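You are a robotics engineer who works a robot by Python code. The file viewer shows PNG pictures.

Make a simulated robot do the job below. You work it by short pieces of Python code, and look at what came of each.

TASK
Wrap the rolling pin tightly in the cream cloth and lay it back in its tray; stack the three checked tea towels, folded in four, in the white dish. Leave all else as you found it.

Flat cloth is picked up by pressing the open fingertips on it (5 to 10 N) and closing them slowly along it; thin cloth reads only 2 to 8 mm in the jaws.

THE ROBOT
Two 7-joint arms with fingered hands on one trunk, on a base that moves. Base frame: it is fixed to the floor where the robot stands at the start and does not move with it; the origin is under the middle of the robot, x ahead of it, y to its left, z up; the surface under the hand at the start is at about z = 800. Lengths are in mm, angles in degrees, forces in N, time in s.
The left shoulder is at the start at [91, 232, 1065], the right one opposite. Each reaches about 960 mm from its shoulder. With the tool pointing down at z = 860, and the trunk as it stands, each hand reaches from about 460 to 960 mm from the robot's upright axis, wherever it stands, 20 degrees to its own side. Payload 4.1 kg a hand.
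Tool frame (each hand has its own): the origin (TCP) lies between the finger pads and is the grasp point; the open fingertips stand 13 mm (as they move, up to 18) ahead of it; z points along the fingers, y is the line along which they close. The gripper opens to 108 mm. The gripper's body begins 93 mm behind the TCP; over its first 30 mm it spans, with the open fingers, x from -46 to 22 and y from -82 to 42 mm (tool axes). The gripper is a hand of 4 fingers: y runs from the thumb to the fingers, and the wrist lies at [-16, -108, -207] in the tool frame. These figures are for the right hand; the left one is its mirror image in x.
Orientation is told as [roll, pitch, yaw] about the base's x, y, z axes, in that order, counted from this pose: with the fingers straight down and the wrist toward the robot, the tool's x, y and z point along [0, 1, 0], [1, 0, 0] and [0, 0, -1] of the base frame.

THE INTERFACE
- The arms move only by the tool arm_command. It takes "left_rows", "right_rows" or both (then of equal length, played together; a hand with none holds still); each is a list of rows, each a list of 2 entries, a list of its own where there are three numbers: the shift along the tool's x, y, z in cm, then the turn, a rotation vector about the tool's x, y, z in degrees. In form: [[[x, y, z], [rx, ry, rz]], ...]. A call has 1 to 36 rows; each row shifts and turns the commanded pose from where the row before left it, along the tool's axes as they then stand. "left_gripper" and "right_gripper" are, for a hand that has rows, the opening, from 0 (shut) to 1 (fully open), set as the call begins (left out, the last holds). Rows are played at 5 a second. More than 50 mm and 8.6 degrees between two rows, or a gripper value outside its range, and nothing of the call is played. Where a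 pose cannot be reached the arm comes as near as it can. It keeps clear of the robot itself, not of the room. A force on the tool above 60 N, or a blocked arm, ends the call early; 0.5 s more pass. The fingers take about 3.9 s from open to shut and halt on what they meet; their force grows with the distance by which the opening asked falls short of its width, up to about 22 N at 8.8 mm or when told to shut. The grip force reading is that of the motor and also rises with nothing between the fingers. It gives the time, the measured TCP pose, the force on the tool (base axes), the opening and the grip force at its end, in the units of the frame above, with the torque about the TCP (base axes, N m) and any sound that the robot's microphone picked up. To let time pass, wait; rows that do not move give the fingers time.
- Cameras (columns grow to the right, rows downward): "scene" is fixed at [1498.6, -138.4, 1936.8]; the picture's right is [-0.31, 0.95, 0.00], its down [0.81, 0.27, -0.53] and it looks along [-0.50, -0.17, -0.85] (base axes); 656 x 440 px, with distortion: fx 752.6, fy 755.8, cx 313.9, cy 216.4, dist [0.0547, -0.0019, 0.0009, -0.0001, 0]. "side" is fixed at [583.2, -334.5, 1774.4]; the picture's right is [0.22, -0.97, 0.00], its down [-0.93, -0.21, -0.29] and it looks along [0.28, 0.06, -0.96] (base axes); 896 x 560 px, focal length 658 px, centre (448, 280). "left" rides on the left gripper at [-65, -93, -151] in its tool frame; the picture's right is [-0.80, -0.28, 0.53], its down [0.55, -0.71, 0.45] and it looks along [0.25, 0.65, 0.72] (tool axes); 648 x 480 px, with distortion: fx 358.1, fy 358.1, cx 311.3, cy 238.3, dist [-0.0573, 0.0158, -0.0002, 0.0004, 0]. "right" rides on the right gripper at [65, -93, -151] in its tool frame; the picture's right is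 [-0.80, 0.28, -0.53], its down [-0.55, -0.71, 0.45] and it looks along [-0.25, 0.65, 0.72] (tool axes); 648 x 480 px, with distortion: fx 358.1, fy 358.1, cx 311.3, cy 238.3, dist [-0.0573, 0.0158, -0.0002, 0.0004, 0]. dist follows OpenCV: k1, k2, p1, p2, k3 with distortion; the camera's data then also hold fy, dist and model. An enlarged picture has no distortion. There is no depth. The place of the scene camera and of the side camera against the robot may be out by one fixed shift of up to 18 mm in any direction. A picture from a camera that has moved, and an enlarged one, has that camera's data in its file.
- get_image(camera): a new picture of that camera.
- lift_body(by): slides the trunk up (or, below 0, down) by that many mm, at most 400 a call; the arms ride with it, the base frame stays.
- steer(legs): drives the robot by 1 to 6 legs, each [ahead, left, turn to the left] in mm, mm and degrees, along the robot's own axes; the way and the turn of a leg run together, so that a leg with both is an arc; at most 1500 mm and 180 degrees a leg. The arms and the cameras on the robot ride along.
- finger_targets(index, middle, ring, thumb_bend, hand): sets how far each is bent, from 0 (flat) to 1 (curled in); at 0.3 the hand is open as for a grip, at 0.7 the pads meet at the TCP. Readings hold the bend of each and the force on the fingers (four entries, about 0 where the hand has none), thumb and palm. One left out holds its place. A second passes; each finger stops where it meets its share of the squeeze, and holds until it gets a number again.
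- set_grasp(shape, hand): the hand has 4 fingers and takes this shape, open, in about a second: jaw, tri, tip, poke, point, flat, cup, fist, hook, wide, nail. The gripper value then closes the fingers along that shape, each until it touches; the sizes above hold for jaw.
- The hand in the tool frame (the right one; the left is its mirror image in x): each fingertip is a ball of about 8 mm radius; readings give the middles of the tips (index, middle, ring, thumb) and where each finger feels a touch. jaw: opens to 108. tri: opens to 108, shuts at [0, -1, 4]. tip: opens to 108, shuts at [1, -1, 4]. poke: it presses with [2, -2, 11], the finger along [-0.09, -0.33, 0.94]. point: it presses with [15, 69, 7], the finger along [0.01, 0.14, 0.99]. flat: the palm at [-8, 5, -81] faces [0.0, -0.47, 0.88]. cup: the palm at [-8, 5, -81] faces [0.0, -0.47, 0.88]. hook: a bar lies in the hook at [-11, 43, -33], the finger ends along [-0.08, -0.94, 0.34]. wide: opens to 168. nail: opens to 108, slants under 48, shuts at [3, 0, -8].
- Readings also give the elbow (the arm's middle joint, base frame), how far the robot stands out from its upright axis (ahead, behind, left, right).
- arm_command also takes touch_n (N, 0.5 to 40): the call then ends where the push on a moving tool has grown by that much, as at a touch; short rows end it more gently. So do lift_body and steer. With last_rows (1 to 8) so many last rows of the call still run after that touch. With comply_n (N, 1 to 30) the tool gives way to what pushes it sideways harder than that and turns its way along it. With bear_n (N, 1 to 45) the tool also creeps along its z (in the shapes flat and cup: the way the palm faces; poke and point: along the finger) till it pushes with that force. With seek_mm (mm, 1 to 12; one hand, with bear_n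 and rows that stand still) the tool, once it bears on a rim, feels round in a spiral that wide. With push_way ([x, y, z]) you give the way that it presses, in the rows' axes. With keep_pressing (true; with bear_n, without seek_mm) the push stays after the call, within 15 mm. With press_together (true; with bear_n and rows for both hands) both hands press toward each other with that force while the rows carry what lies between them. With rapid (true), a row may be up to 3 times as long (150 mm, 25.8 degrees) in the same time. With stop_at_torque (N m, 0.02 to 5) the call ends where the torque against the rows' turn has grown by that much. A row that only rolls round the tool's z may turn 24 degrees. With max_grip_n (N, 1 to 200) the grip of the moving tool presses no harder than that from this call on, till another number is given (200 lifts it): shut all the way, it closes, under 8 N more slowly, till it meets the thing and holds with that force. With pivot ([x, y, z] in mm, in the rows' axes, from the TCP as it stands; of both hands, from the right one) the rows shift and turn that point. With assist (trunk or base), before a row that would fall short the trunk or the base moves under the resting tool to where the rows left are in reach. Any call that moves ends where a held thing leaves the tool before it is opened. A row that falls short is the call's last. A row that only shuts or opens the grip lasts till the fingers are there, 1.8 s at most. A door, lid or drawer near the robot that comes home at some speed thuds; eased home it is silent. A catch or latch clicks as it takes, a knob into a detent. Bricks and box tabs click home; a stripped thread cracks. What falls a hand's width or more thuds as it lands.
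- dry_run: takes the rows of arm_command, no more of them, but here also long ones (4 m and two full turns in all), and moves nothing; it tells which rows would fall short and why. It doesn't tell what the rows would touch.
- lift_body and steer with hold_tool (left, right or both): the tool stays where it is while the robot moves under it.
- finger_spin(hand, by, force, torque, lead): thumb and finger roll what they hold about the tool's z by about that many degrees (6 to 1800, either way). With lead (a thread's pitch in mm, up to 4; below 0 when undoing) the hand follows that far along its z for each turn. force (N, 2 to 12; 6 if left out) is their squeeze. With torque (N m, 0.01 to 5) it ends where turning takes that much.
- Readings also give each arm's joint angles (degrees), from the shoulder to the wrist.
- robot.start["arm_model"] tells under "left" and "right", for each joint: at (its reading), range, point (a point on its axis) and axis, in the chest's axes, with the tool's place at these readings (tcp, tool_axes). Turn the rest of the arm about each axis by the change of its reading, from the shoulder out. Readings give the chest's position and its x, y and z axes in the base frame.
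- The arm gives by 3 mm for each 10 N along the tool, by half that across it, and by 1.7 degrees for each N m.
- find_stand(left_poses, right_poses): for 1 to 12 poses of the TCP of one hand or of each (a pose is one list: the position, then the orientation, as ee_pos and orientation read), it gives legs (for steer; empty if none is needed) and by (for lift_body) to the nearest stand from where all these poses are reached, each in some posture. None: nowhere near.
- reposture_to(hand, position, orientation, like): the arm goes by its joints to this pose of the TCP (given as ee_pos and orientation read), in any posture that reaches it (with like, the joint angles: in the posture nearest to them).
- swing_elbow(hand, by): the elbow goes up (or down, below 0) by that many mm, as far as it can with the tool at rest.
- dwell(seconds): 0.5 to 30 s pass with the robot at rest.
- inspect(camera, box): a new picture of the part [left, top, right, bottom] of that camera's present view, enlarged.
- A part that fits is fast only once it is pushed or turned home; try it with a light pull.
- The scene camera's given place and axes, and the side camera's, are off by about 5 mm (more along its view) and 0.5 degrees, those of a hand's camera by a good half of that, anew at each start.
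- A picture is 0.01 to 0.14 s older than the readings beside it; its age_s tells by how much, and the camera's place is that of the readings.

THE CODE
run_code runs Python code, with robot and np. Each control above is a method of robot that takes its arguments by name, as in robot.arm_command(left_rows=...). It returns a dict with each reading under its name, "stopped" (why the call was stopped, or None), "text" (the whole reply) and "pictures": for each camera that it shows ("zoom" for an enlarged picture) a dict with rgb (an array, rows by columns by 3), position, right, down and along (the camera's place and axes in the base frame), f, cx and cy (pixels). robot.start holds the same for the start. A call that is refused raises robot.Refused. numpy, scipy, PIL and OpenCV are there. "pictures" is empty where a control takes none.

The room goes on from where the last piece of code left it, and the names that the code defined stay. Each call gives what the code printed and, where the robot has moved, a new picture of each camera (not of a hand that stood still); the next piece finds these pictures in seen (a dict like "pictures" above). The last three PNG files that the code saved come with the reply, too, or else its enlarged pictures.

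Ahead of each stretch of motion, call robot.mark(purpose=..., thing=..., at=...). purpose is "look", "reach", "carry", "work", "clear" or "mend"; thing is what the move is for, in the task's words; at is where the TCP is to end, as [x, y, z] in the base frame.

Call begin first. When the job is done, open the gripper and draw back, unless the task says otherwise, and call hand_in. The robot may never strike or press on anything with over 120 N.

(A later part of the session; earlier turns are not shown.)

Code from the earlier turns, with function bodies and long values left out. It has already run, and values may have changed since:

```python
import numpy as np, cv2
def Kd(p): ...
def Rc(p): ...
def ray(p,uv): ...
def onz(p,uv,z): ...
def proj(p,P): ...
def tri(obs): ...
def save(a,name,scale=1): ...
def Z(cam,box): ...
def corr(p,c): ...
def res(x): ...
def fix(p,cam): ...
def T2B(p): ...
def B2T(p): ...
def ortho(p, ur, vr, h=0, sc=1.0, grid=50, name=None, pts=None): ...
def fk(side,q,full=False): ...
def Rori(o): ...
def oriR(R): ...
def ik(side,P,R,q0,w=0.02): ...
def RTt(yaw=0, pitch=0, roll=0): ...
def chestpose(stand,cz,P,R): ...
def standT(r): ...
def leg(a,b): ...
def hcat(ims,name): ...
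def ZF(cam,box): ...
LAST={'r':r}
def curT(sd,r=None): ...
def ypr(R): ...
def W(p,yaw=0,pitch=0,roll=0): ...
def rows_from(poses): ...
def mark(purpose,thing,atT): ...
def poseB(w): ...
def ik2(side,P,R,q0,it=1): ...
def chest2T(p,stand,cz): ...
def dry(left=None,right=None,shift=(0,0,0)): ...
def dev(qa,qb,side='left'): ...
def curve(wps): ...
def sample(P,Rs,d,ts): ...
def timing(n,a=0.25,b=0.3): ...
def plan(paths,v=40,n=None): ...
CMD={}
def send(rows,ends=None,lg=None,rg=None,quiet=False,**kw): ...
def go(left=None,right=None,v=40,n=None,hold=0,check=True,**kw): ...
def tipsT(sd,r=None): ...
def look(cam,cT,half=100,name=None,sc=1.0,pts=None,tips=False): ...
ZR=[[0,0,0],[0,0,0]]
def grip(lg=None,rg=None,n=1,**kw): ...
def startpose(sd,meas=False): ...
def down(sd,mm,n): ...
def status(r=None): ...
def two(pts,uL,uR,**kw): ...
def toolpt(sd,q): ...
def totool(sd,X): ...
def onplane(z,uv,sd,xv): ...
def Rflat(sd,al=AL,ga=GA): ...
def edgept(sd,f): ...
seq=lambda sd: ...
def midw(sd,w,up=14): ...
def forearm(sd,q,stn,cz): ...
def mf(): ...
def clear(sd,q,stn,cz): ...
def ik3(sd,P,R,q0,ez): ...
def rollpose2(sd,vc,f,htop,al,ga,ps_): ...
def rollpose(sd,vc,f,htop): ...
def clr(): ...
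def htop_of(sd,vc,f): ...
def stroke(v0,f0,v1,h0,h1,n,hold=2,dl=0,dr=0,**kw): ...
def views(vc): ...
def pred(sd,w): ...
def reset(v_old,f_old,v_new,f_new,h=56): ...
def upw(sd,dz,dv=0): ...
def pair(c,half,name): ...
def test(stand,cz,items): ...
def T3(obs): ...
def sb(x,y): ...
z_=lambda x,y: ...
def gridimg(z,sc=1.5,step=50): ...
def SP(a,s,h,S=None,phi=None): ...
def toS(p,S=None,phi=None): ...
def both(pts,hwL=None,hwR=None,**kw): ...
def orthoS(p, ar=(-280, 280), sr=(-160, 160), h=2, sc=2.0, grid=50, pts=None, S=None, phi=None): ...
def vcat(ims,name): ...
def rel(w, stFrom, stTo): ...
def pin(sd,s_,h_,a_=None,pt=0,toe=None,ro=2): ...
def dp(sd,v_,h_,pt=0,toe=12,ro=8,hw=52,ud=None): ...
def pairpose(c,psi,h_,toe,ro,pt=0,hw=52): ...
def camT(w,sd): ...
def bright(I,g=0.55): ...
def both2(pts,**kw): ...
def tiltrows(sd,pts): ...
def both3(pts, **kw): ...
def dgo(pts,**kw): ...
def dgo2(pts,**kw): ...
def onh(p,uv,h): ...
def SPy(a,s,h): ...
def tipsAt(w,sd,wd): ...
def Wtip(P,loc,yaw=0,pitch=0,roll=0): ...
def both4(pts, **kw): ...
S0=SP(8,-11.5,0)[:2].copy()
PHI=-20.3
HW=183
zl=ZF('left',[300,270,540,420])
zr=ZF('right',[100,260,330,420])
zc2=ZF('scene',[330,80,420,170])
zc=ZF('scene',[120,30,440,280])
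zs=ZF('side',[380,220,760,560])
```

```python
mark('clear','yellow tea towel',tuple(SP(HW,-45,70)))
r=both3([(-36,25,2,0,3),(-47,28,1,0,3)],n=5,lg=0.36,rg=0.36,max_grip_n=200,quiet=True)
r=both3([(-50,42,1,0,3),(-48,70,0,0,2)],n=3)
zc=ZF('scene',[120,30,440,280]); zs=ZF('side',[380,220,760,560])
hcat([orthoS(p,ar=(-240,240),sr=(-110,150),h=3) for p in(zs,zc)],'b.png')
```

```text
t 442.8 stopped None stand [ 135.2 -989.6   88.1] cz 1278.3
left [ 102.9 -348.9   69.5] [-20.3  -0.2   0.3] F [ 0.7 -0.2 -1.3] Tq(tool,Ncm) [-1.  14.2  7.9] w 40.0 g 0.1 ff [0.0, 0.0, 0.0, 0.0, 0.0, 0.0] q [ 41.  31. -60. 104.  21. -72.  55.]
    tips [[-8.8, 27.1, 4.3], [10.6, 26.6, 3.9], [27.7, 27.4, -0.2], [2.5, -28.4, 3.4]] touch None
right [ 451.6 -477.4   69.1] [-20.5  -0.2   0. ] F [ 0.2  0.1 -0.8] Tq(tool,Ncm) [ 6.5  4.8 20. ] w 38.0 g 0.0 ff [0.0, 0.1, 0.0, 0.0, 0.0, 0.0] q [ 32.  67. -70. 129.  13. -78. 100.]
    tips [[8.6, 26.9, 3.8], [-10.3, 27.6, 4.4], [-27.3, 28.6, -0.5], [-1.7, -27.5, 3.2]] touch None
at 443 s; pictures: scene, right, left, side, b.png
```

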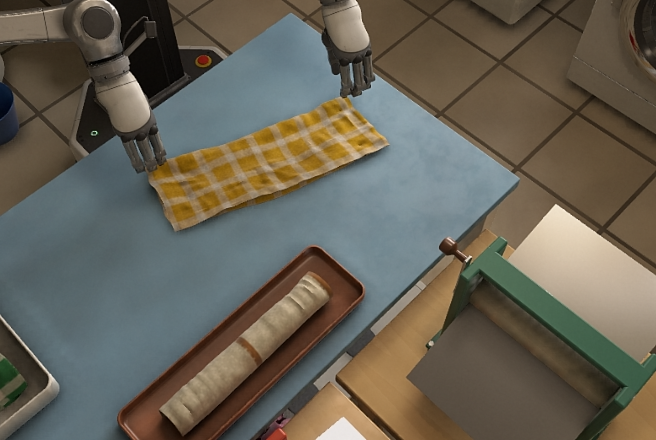

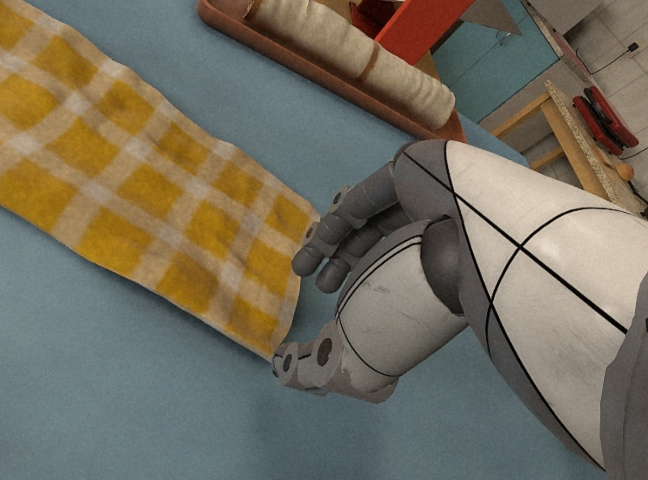

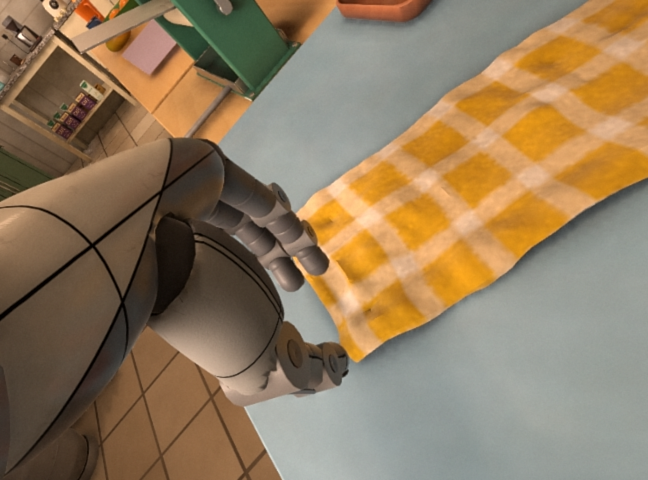

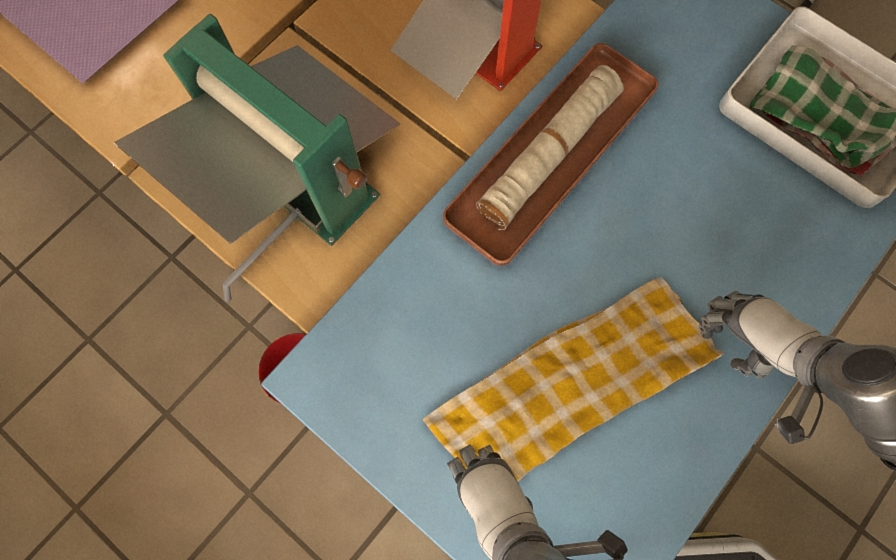

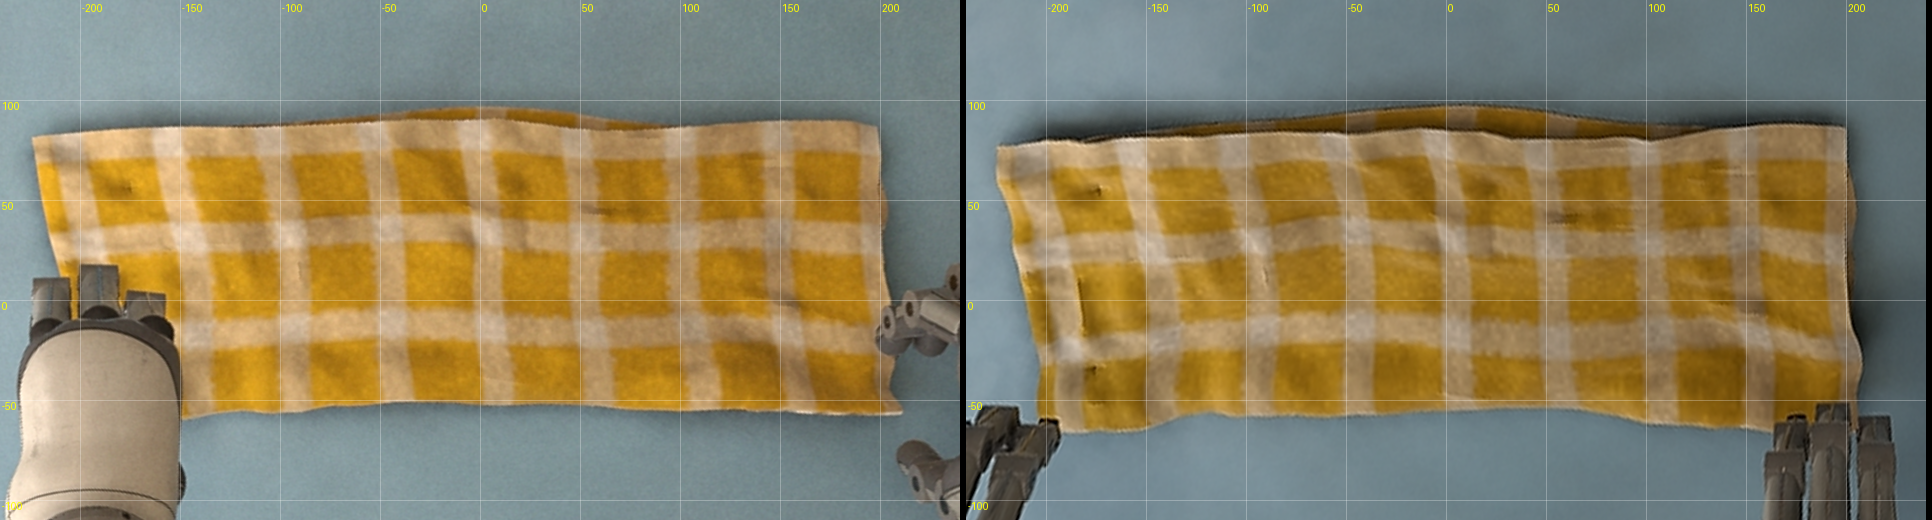

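```python
c_=SP(-6,17,0)[:2].copy(); PHI_old=PHI; S0_old=S0.copy()
S0=c_; PHI=-16.3; AC=0; SL=-48; SR=48; TOE=20
for st in[(594,-1000,117),(620,-1000,121),(640,-1010,124)]:
    items=[]
    for sd,s_ in(('left',SL),('right',SR)):
        for h_ in(5,110,262):
            w=pin(sd,s_,h_,ro=3,toe=20 if h_<200 else 14); y_=ypr(w[1]); items.append((sd,tuple(int(x) for x in w[0]),(round(y_[0]),0,round(y_[2]))))
    test(st,1275,items)
```

```text
stand (594, -1000, 117) cz 1275
   left (280, -396, 5) (54, 0, -3) [ 53.  17. -76.  79.  19. -84. 107.] err 0 margin 31 elbow [ 171. -765.  259.]
   left (280, -396, 110) (54, 0, -3) [ 72.  26. -88.  94.  38. -87. 119.] err 0 margin 28 elbow [ 122. -726.  382.]
   left (280, -396, 262) (60, 0, -3) [ 97.  32. -97. 102.  64. -86. 129.] err 0 margin 29 elbow [ 129. -709.  562.]
   right (307, -304, 5) (94, 0, 3) [ 57.  21. -53.  53.  83. -53. -40.] err 0 margin 44 elbow [ 661. -491.  299.]
   right (307, -304, 110) (94, 0, 3) [ 62.  30. -56.  69.  84. -58. -26.] err 0 margin 53 elbow [ 699. -459.  347.]
   right (307, -304, 262) (88, 0, 3) [ 73.  39. -58.  81.  88. -62.  -8.] err 0 margin 53 elbow [ 724. -432.  437.]
stand (620, -1000, 121) cz 1275
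   left (280, -396, 5) (54, 0, -3) [ 55.  14. -77.  74.  20. -80. 104.] err 0 margin 35 elbow [ 197. -779.  265.]
   left (280, -396, 110) (54, 0, -3) [ 71.  22. -86.  89.  37. -85. 114.] err 0 margin 30 elbow [ 147. -749.  375.]
   left (280, -396, 262) (60, 0, -3) [ 97.  29. -95.  98.  63. -84. 124.] err 0 margin 31 elbow [ 148. -731.  551.]
   right (307, -304, 5) (94, 0, 3) [ 56.  23. -52.  54.  82. -52. -37.] err 0 margin 46 elbow [ 669. -482.  298.]
   right (307, -304, 110) (94, 0, 3) [ 60.  32. -55.  70.  84. -57. -24.] err 0 margin 55 elbow [ 705. -448.  347.]
   right (307, -304, 262) (88, 0, 3) [ 72.  42. -58.  82.  87. -61.  -6.] err 0 margin 54 elbow [ 729. -421.  438.]
stand (640, -1010, 124) cz 1275
   left (280, -396, 5) (54, 0, -3) [ 58.  10. -79.  67.  22. -75. 101.] err 0 margin 33 elbow [ 225. -791.  276.]
   left (280, -396, 110) (54, 0, -3) [ 71.  19. -85.  82.  37. -82. 108.] err 0 margin 33 elbow [ 176. -770.  369.]
   left (280, -396, 262) (60, 0, -3) [ 96.  25. -93.  91.  62. -83. 118.] err 0 margin 32 elbow [ 171. -751.  539.]
   right (307, -304, 5) (94, 0, 3) [ 56.  24. -50.  50.  82. -53. -39.] err 0 margin 47 elbow [ 663. -488.  301.]
   right (307, -304, 110) (94, 0, 3) [ 60.  33. -53.  67.  84. -57. -25.] err 0 margin 56 elbow [ 702. -453.  348.]
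   right (307, -304, 262) (88, 0, 3) [ 71.  43. -57.  79.  87. -61.  -7.] err 0 margin 54 elbow [ 727. -425.  438.]
at 443 s; pictures: none, as the robot has not moved
```

```python
ST2=(610,-1002,120); cur=tuple(standT(LAST['r']))
tg={'left':rel(pin('left',SL-4,105,ro=3),ST2,cur),'right':rel(pin('right',SR+4,105,ro=3),ST2,cur)}
for sd in tg: print(sd,tg[sd][0].round(0),np.round(ypr(tg[sd][1])))
pL,pR=tg['left'][0],tg['right'][0]; yL,yR=ypr(tg['left'][1]),ypr(tg['right'][1])
L=[W((curT('left')[0]+pL)/2+np.array([-8,0,12]),(yL[0]-20)/2,0,-1.5),tg['left']]
Rr=[W((curT('right')[0]+pR)/2+np.array([15,0,15]),(yR[0]-20)/2+8,0,1.5),tg['right']]
rows,out=plan({'left':[startpose('left')]+L,'right':[startpose('right')]+Rr},38,None)
print(len(rows['left']),[round(np.linalg.norm(camT(a,'left')-camT(b,'right'))) for a,b in zip(out['left'],out['right'])])
print(robot.dry_run(left_rows=rows['left'],right_rows=rows['right'])['text'][:200]); print(leg(cur,ST2))
```

```text
left [ 173. -304.  105.] [22. -0. -3.]
right [ 250. -235.  105.] [62. -0.  3.]
14 [240, 240, 238, 234, 226, 215, 201, 186, 169, 146, 117, 89, 71, 63, 60]
every row is in reach
left fingertips at the last pose, as now bent (base frame): [[684.0, -359.0, 902.0], [666.0, -358.0, 901.0], [648.0, -356.0, 904.0], [669.0, -413.0, 903.0]]
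right fingertips at t
[-129.0, -463.6, 31.9]
at 443 s; pictures: scene, side
```

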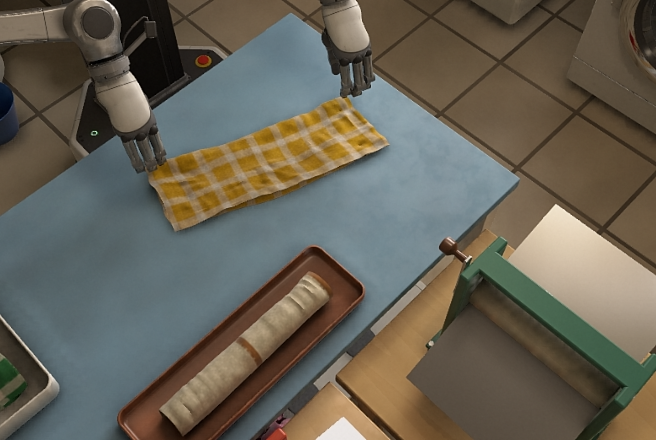

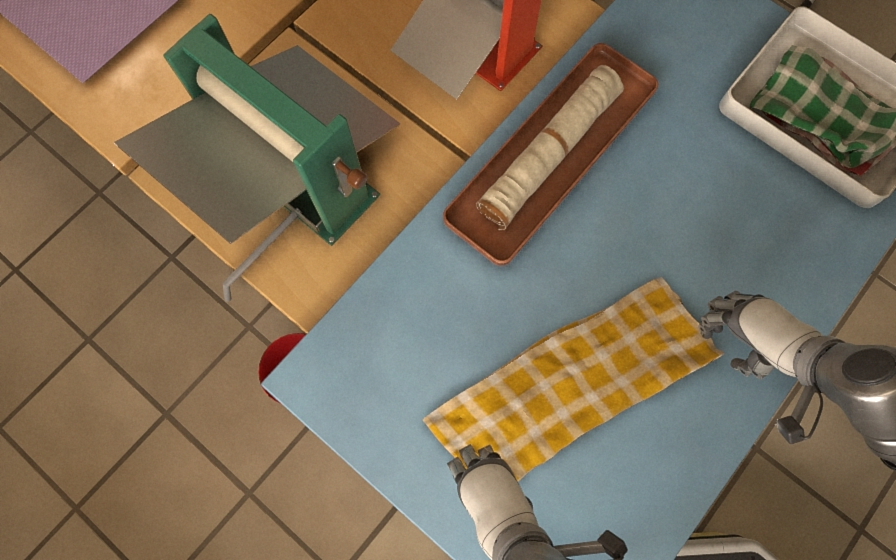

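```python
mark('reach','yellow tea towel',tuple(SP(0,SR,13)))
r=go(left=L,right=Rr,v=38,lg=55/108,rg=55/108,quiet=True)
r=robot.steer(legs=[leg(standT(LAST['r']),ST2)]); LAST['r']=r; CMD.clear(); status()
pts=[toS(q)[:2] for sd,s_ in(('left',SL),('right',SR)) for q in tipsAt(pin(sd,s_,13,ro=3),sd,55)]
pl_=robot.get_image(camera='left')['pictures']['left']; pr_=robot.get_image(camera='right')['pictures']['right']
hcat([orthoS(p,ar=(-230,230),sr=(-110,110),h=5,pts=pts) for p in(zs,zc)],'a.png')
hcat([orthoS(p,ar=(-230,230),sr=(-110,110),h=5,pts=pts) for p in(pl_,pr_)],'b.png')
```

```text
t 449.4 stopped None stand [ 617.8 -998.7  120.3] cz 1278.4
left [ 286.4 -395.8  105.4] [54.1 -0.  -3.2] F [ 0.3  0.6 -0.5] Tq(tool,Ncm) [ -1.  17. -21.] w 53.5 g 0.0 ff [0.0, 0.0, 0.0, 0.0, 0.0, 0.0] q [ 49.  10. -56.  85.   9. -97.  88.]
    tips [[-7.6, 35.1, 4.0], [10.0, 34.4, 4.1], [27.8, 35.6, -0.4], [3.1, -34.2, 2.7]] touch None
right [ 314.3 -295.9  106.4] [93.9 -0.   2.8] F [-0.3  1.1 -0.3] Tq(tool,Ncm) [  2.   31.  -17.9] w 52.5 g 0.1 ff [0.0, 0.0, 0.1, 0.1, 0.0, 0.0] q [ 72.  38. -80.  70. 103. -41. -26.]
    tips [[7.9, 34.5, 3.8], [-9.6, 35.2, 4.4], [-27.3, 34.4, -0.1], [-3.5, -35.9, 3.3]] touch None
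at 449 s; pictures: scene, right, left, side, a.png, b.png
```

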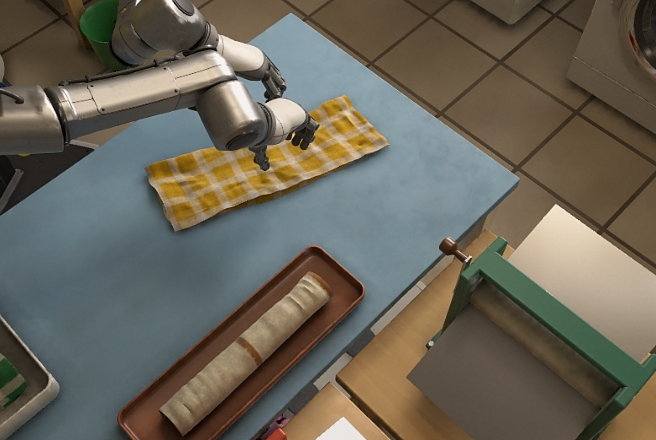

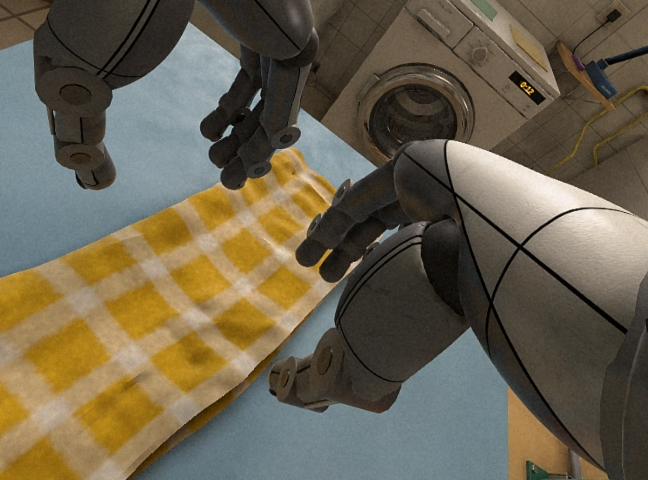

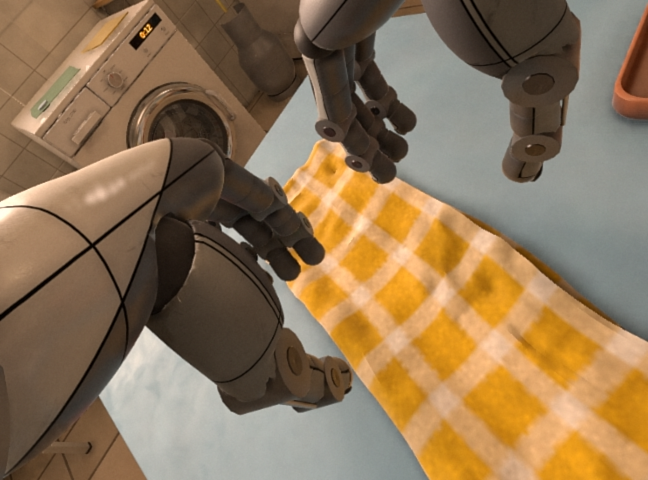

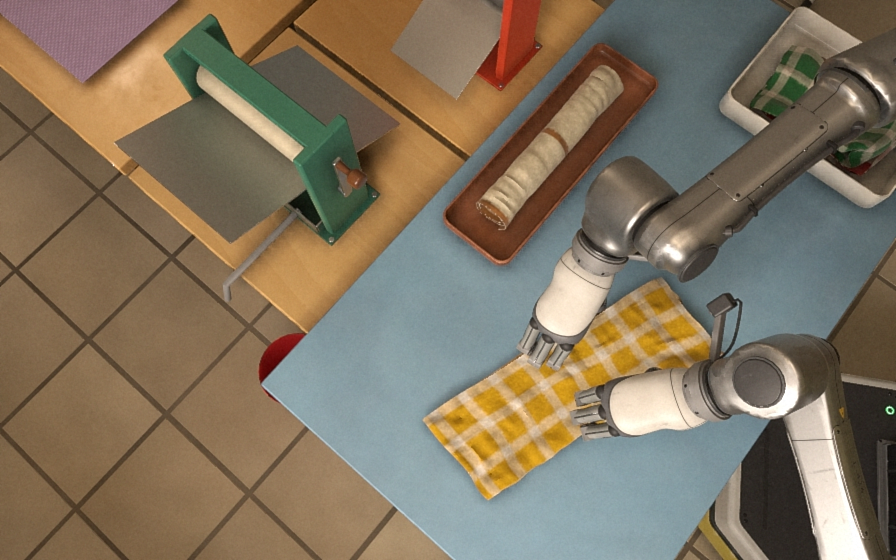

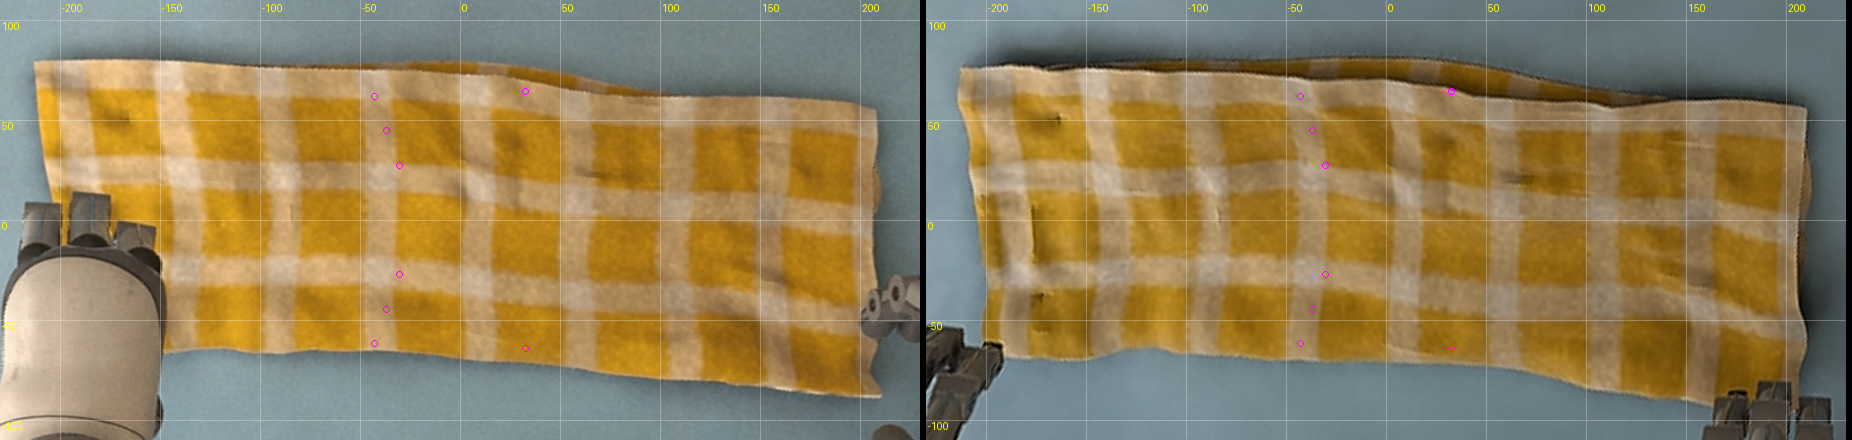

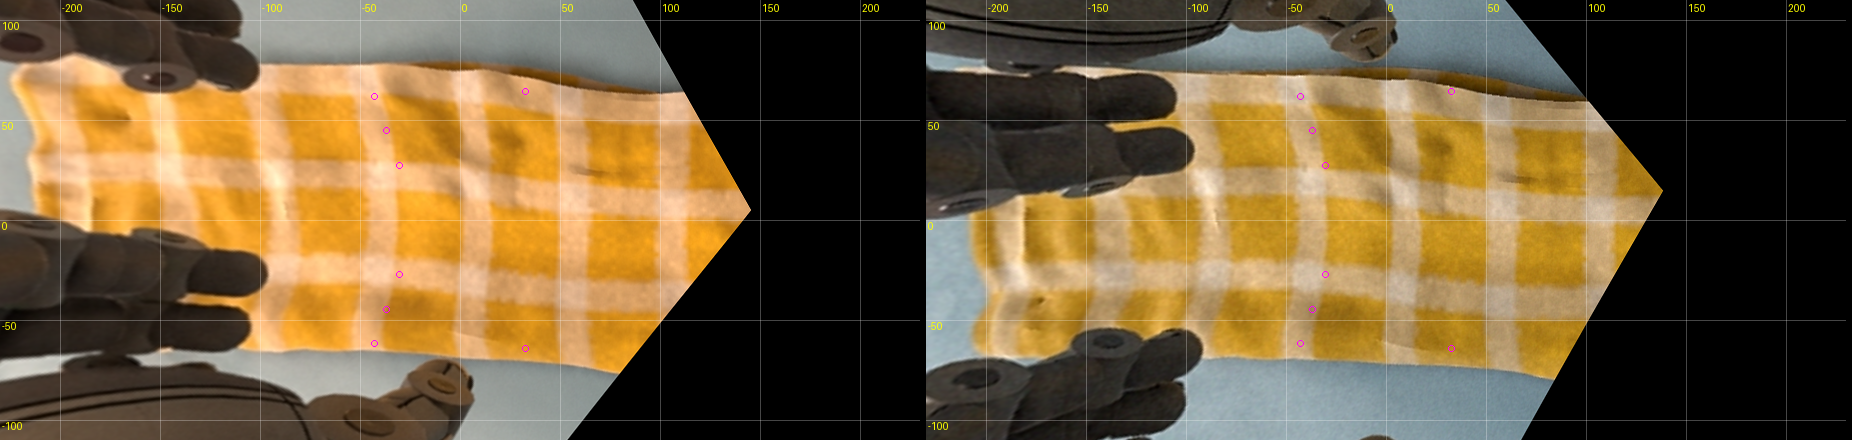

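```python
SL=-47; SR=44; AC=1
print(clr())
r=go(left=[pin('left',SL-2,55,pt=0.4,ro=3),pin('left',SL,19,pt=0.4,ro=3)],right=[pin('right',SR+2,55,pt=0.4,ro=3),pin('right',SR,19,pt=0.4,ro=3)],v=25)
print(clr())
a=robot.get_image(camera='left')['pictures']['left']['rgb']
zs_=[look('left',SP(AC,0,5),100,tips=False),look('right',SP(AC,0,5),100,tips=False)]
hcat([bright(z['I'],0.8) for z in zs_],'a.png')
```

```text
{'left': 206, 'right': 267}
t 450.9 stopped None stand [ 617.9 -998.7  120.3] cz 1278.1
left [ 282.1 -396.    18.8] [53.6  0.3 -3.2] F [ 0.5 -0.2  0.7] Tq(tool,Ncm) [ -3.9  12.2 -20.8] w 53.5 g 0.1 ff [0.0, 0.0, 0.0, 0.0, 0.0, 0.0] q [ 45.   9. -60.  75.   6. -85.  91.]
    tips [[-7.6, 35.1, 4.0], [10.0, 34.4, 4.1], [27.8, 35.6, -0.4], [3.1, -34.2, 2.7]] touch None
right [ 307.6 -309.2   18.6] [94.   0.6  3. ] F [0.4 0.6 0.6] Tq(tool,Ncm) [ -1.9  25.1 -12.9] w 52.5 g 0.0 ff [0.1, 0.1, 0.0, 0.0, 0.0, 0.1] q [ 66.  30. -78.  61. 102. -38. -33.]
    tips [[7.9, 34.5, 3.8], [-9.6, 35.2, 4.4], [-27.3, 34.4, -0.1], [-3.5, -35.9, 3.3]] touch None
{'left': 140, 'right': 176}
at 451 s; pictures: scene, right, left, side, a.png
```

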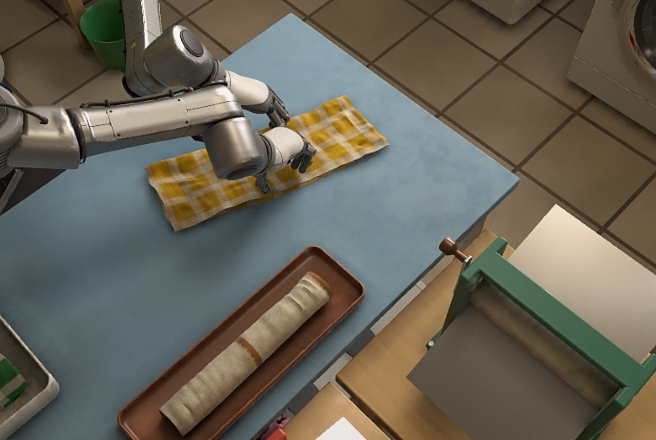

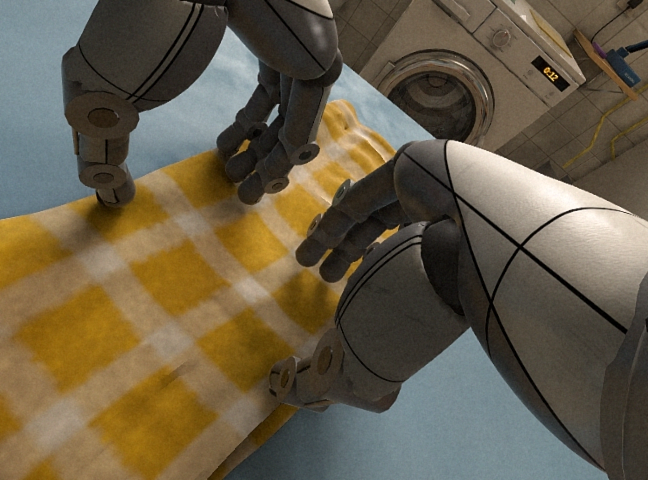

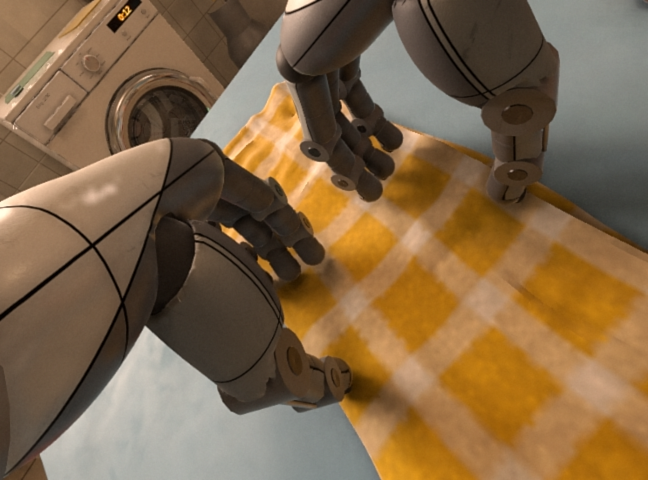

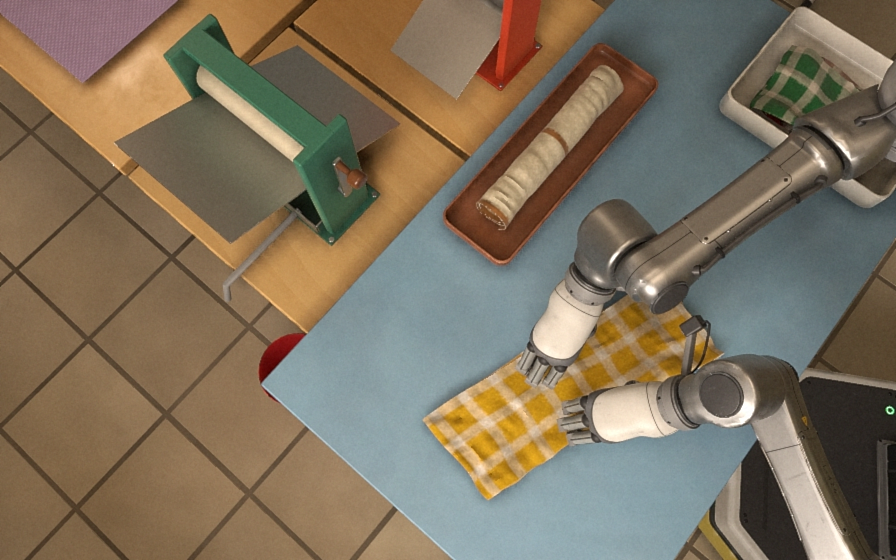

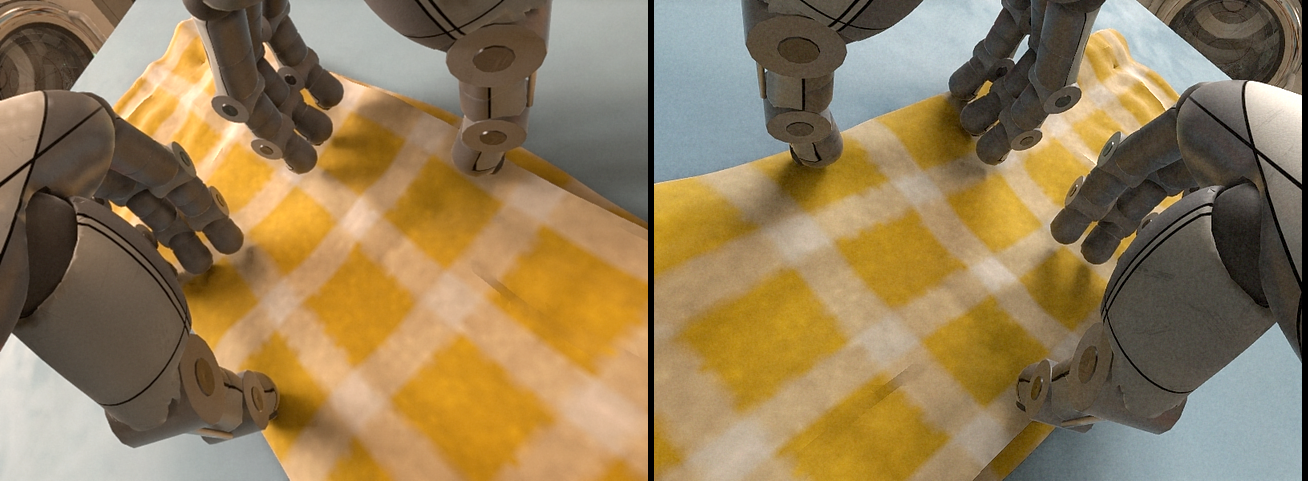

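```python
r=go(left=[pin('left',SL,12.5,pt=0.4,ro=3)],right=[pin('right',SR,12.5,pt=0.4,ro=3)],n=2,quiet=True)
r=send({'left':[ZR]*5,'right':[ZR]*5},bear_n=9.5)
```

```text
t 453.0 stopped None stand [ 617.9 -998.7  120.3] cz 1278.4
left [ 281.4 -396.    13. ] [53.6  0.6 -2.6] F [ 0.1 -1.2  9.5] Tq(tool,Ncm) [ -7.   26.  -13.4] w 55.0 g 0.1 ff [0.0, 0.0, 0.0, 0.1, 0.1, 0.0] q [ 45.   8. -61.  73.   5. -84.  91.]
    tips [[-7.6, 35.1, 4.0], [10.2, 34.1, 3.1], [27.8, 35.6, -0.4], [3.1, -36.0, 3.6]] touch None
right [ 306.8 -308.8   13.1] [93.6  0.3  2.7] F [1.  0.9 9.8] Tq(tool,Ncm) [  4.1  12.8 -17.8] w 55.0 g 0.1 ff [0.0, 0.1, 0.1, 0.0, 0.0, 0.1] q [ 66.  29. -79.  59. 103. -38. -33.]
    tips [[7.9, 34.5, 3.8], [-9.6, 35.2, 4.4], [-27.3, 34.4, -0.1], [-3.5, -35.9, 3.3]] touch None
at 453 s; pictures: scene, right, left, side
```

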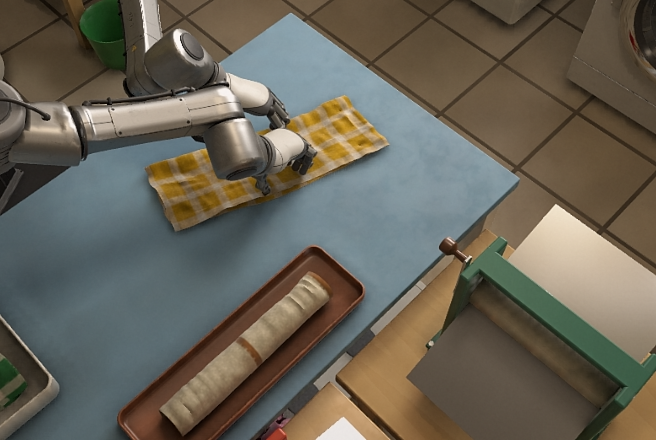

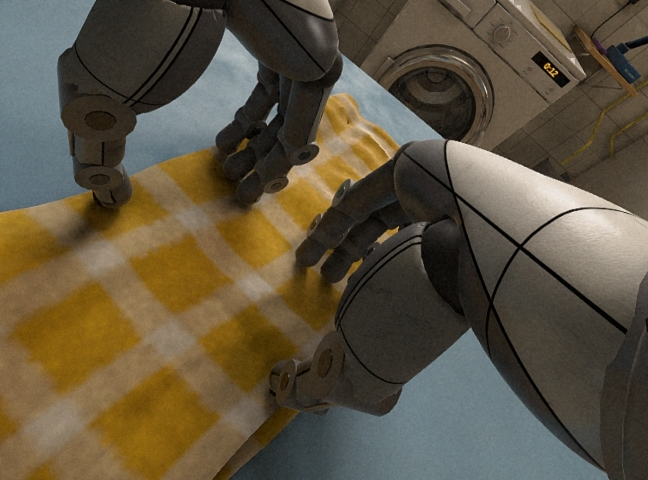

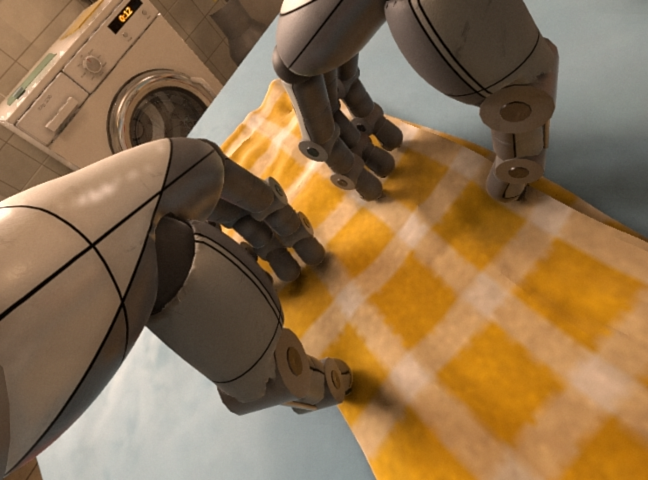

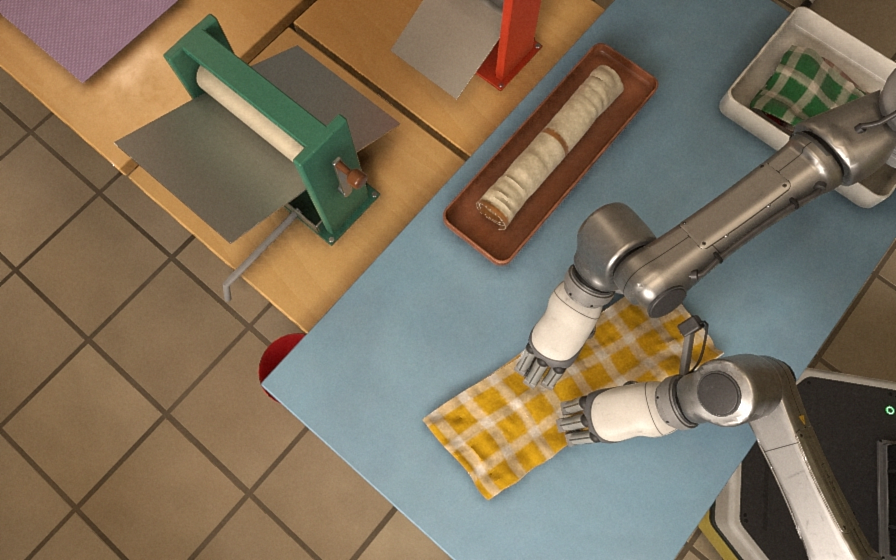

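```python
ramp=[0.7,0.9,1.1,1.4,1.7,1.9,2.1,2.2]
r=send({'left':tiltrows('left',ramp),'right':tiltrows('right',ramp)},lg=0.15,rg=0.15,bear_n=10)
pl=curT('left')[0]; pr=curT('right')[0]
zs_=[look('left',pr,55),look('right',pl,55)]
hcat([bright(z['I'],0.7) for z in zs_],'a.png')
zs_=[look('scene',(pl+pr)/2,120),look('side',(pl+pr)/2,230)]
hcat([bright(z['I'],0.8) for z in zs_],'b.png')
```

```text
t 455.1 stopped None stand [ 617.8 -998.7  120.3] cz 1278.4
left [ 282.  -394.5   11.8] [54.   2.3 -3.2] F [-1.4  4.2 11.5] Tq(tool,Ncm) [-1.7 26.8 -8.9] w 12.8 g 2.8 ff [0.1, 0.1, 0.1, 0.0, 0.1, 0.1] q [ 45.   8. -61.  73.   3. -84.  92.]
    tips [[-7.8, 8.8, 3.4], [10.2, 11.8, 2.2], [28.5, 7.7, 0.4], [-1.1, -9.6, 0.7]] touch None
right [ 304.2 -309.5   11.7] [93.5  2.2  2.8] F [-1.2 -0.4 10.2] Tq(tool,Ncm) [-30.4  11.7 -16.1] w 13.5 g 3.2 ff [0.0, 0.1, 0.0, 0.0, 0.0, 0.0] q [ 65.  30. -78.  59. 103. -37. -35.]
    tips [[7.9, 8.9, 2.6], [-9.1, 13.2, 2.9], [-27.1, 7.3, 0.8], [2.1, -8.9, 0.2]] touch None
at 455 s; pictures: scene, right, left, side, a.png, b.png
```

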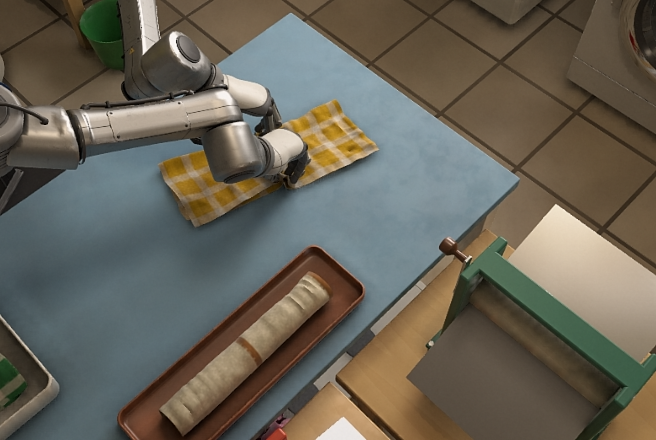

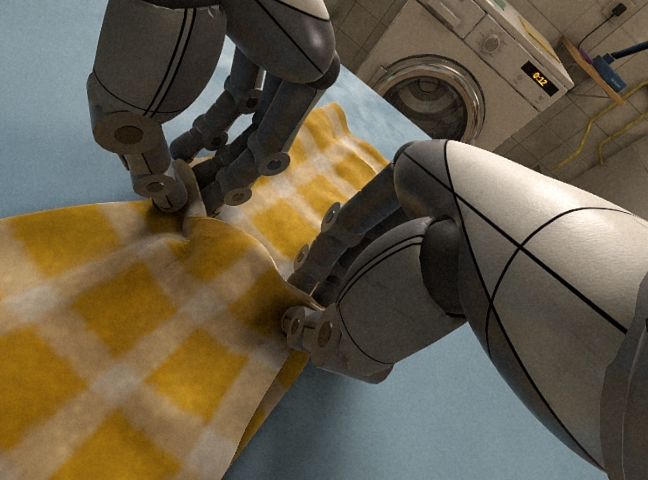

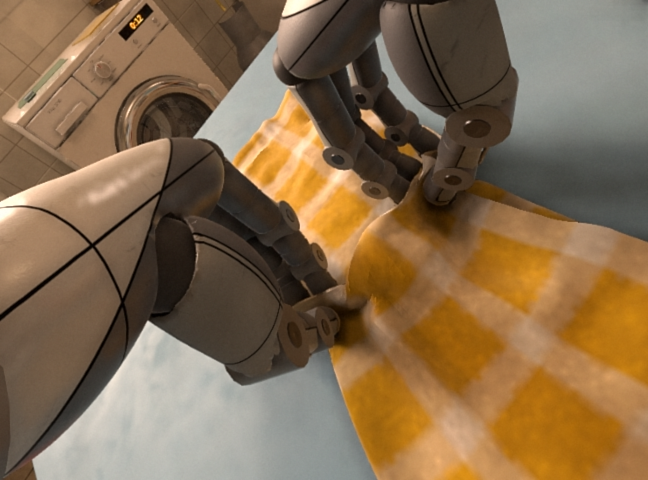

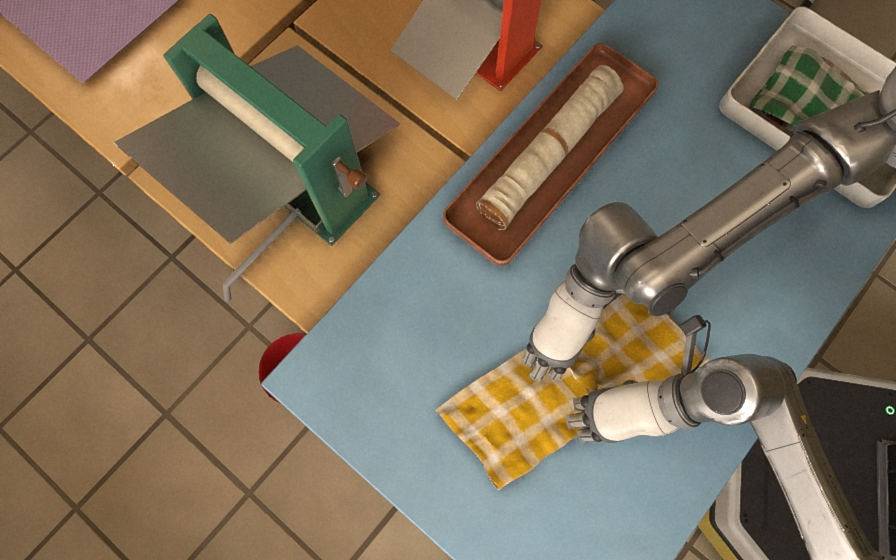

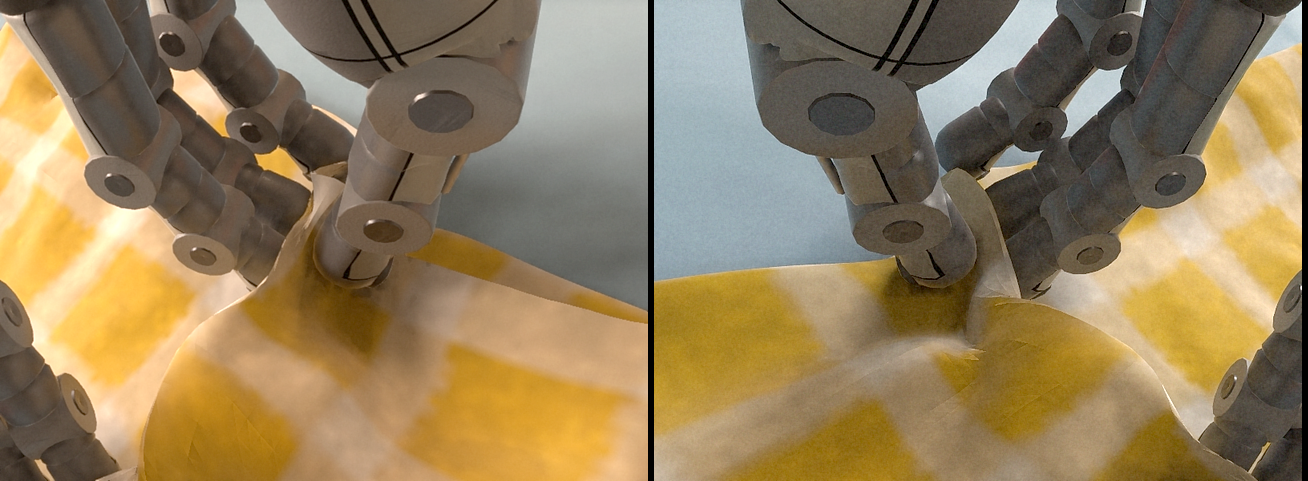

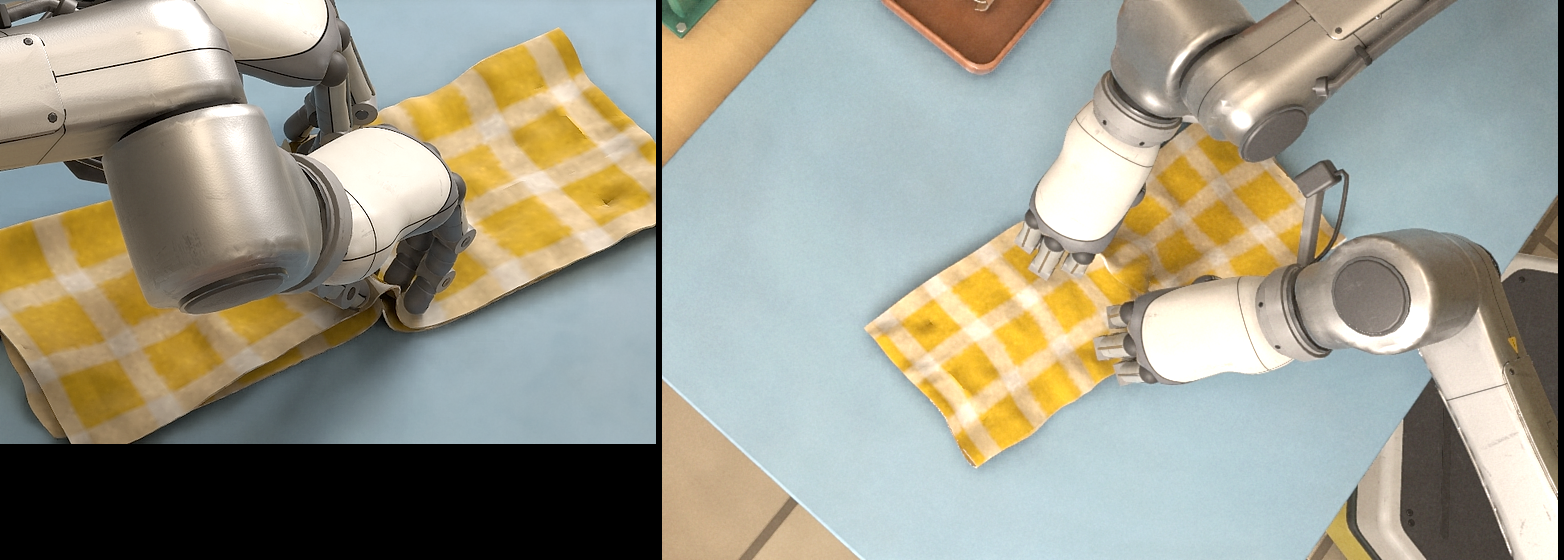

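```python
r=send({'left':[ZR]*4,'right':[ZR]*4},lg=0,rg=0,bear_n=9,quiet=True)
print([toS(curT(sd)[0]) for sd in('left','right')])
mark('work','yellow tea towel',tuple(SP(0,SR,262)))
AC=0
L=[pin('left',-46,45,pt=2,toe=19,ro=4),pin('left',-46.5,100,pt=1,toe=17,ro=5.5),pin('left',-47,170,pt=0.5,toe=15.5,ro=7.5),pin('left',-47,262,pt=0,toe=14,ro=9)]
Rr=[pin('right',43,45,pt=2,toe=19,ro=4),pin('right',43.5,100,pt=1,toe=17,ro=5.5),pin('right',44,170,pt=0.5,toe=15.5,ro=7.5),pin('right',44,262,pt=0,toe=14,ro=9)]
r=go(left=L,right=Rr,v=24)
c=SP(0,0,160)
zs_=[look('side',c,200),look('scene',c,200)]
hcat([bright(z['I'],0.8) for z in zs_],'a.png')
```

```text
[array([  0.6, -45.5,  12.9]), array([-1.4, 41.8, 12.5])]
t 460.0 stopped None stand [ 617.9 -998.7  120.3] cz 1278.8
left [ 280.9 -394.2  256.2] [59.4 -0.2 -8.4] F [ 0.3  2.3 -1.2] Tq(tool,Ncm) [-18.9  14.7  -6.4] w 0.0 g 22.0 ff [0.0, 0.0, 0.0, 0.1, 0.0, 0.0] q [  58.   12.  -46.   96.   16. -112.   90.]
    tips [[-12.8, 5.5, 5.0], [9.2, 6.0, 5.3], [26.8, 0.8, 0.4], [-1.9, -5.8, 1.6]] touch None
right [ 308.5 -307.4  256.9] [87.7 -0.3  8.8] F [ 0.  -1.1  0. ] Tq(tool,Ncm) [-9.1 19.6 17.7] w 4.0 g 22.5 ff [0.0, 0.0, 0.0, 0.0, 0.0, 0.0] q [ 83.  45. -76.  79. 107. -50. -10.]
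    tips [[7.2, 8.3, 4.3], [-9.9, 10.2, 6.1], [-27.1, 2.5, -0.4], [1.1, -8.1, 1.8]] touch None
at 460 s; pictures: scene, right, left, side, a.png
```

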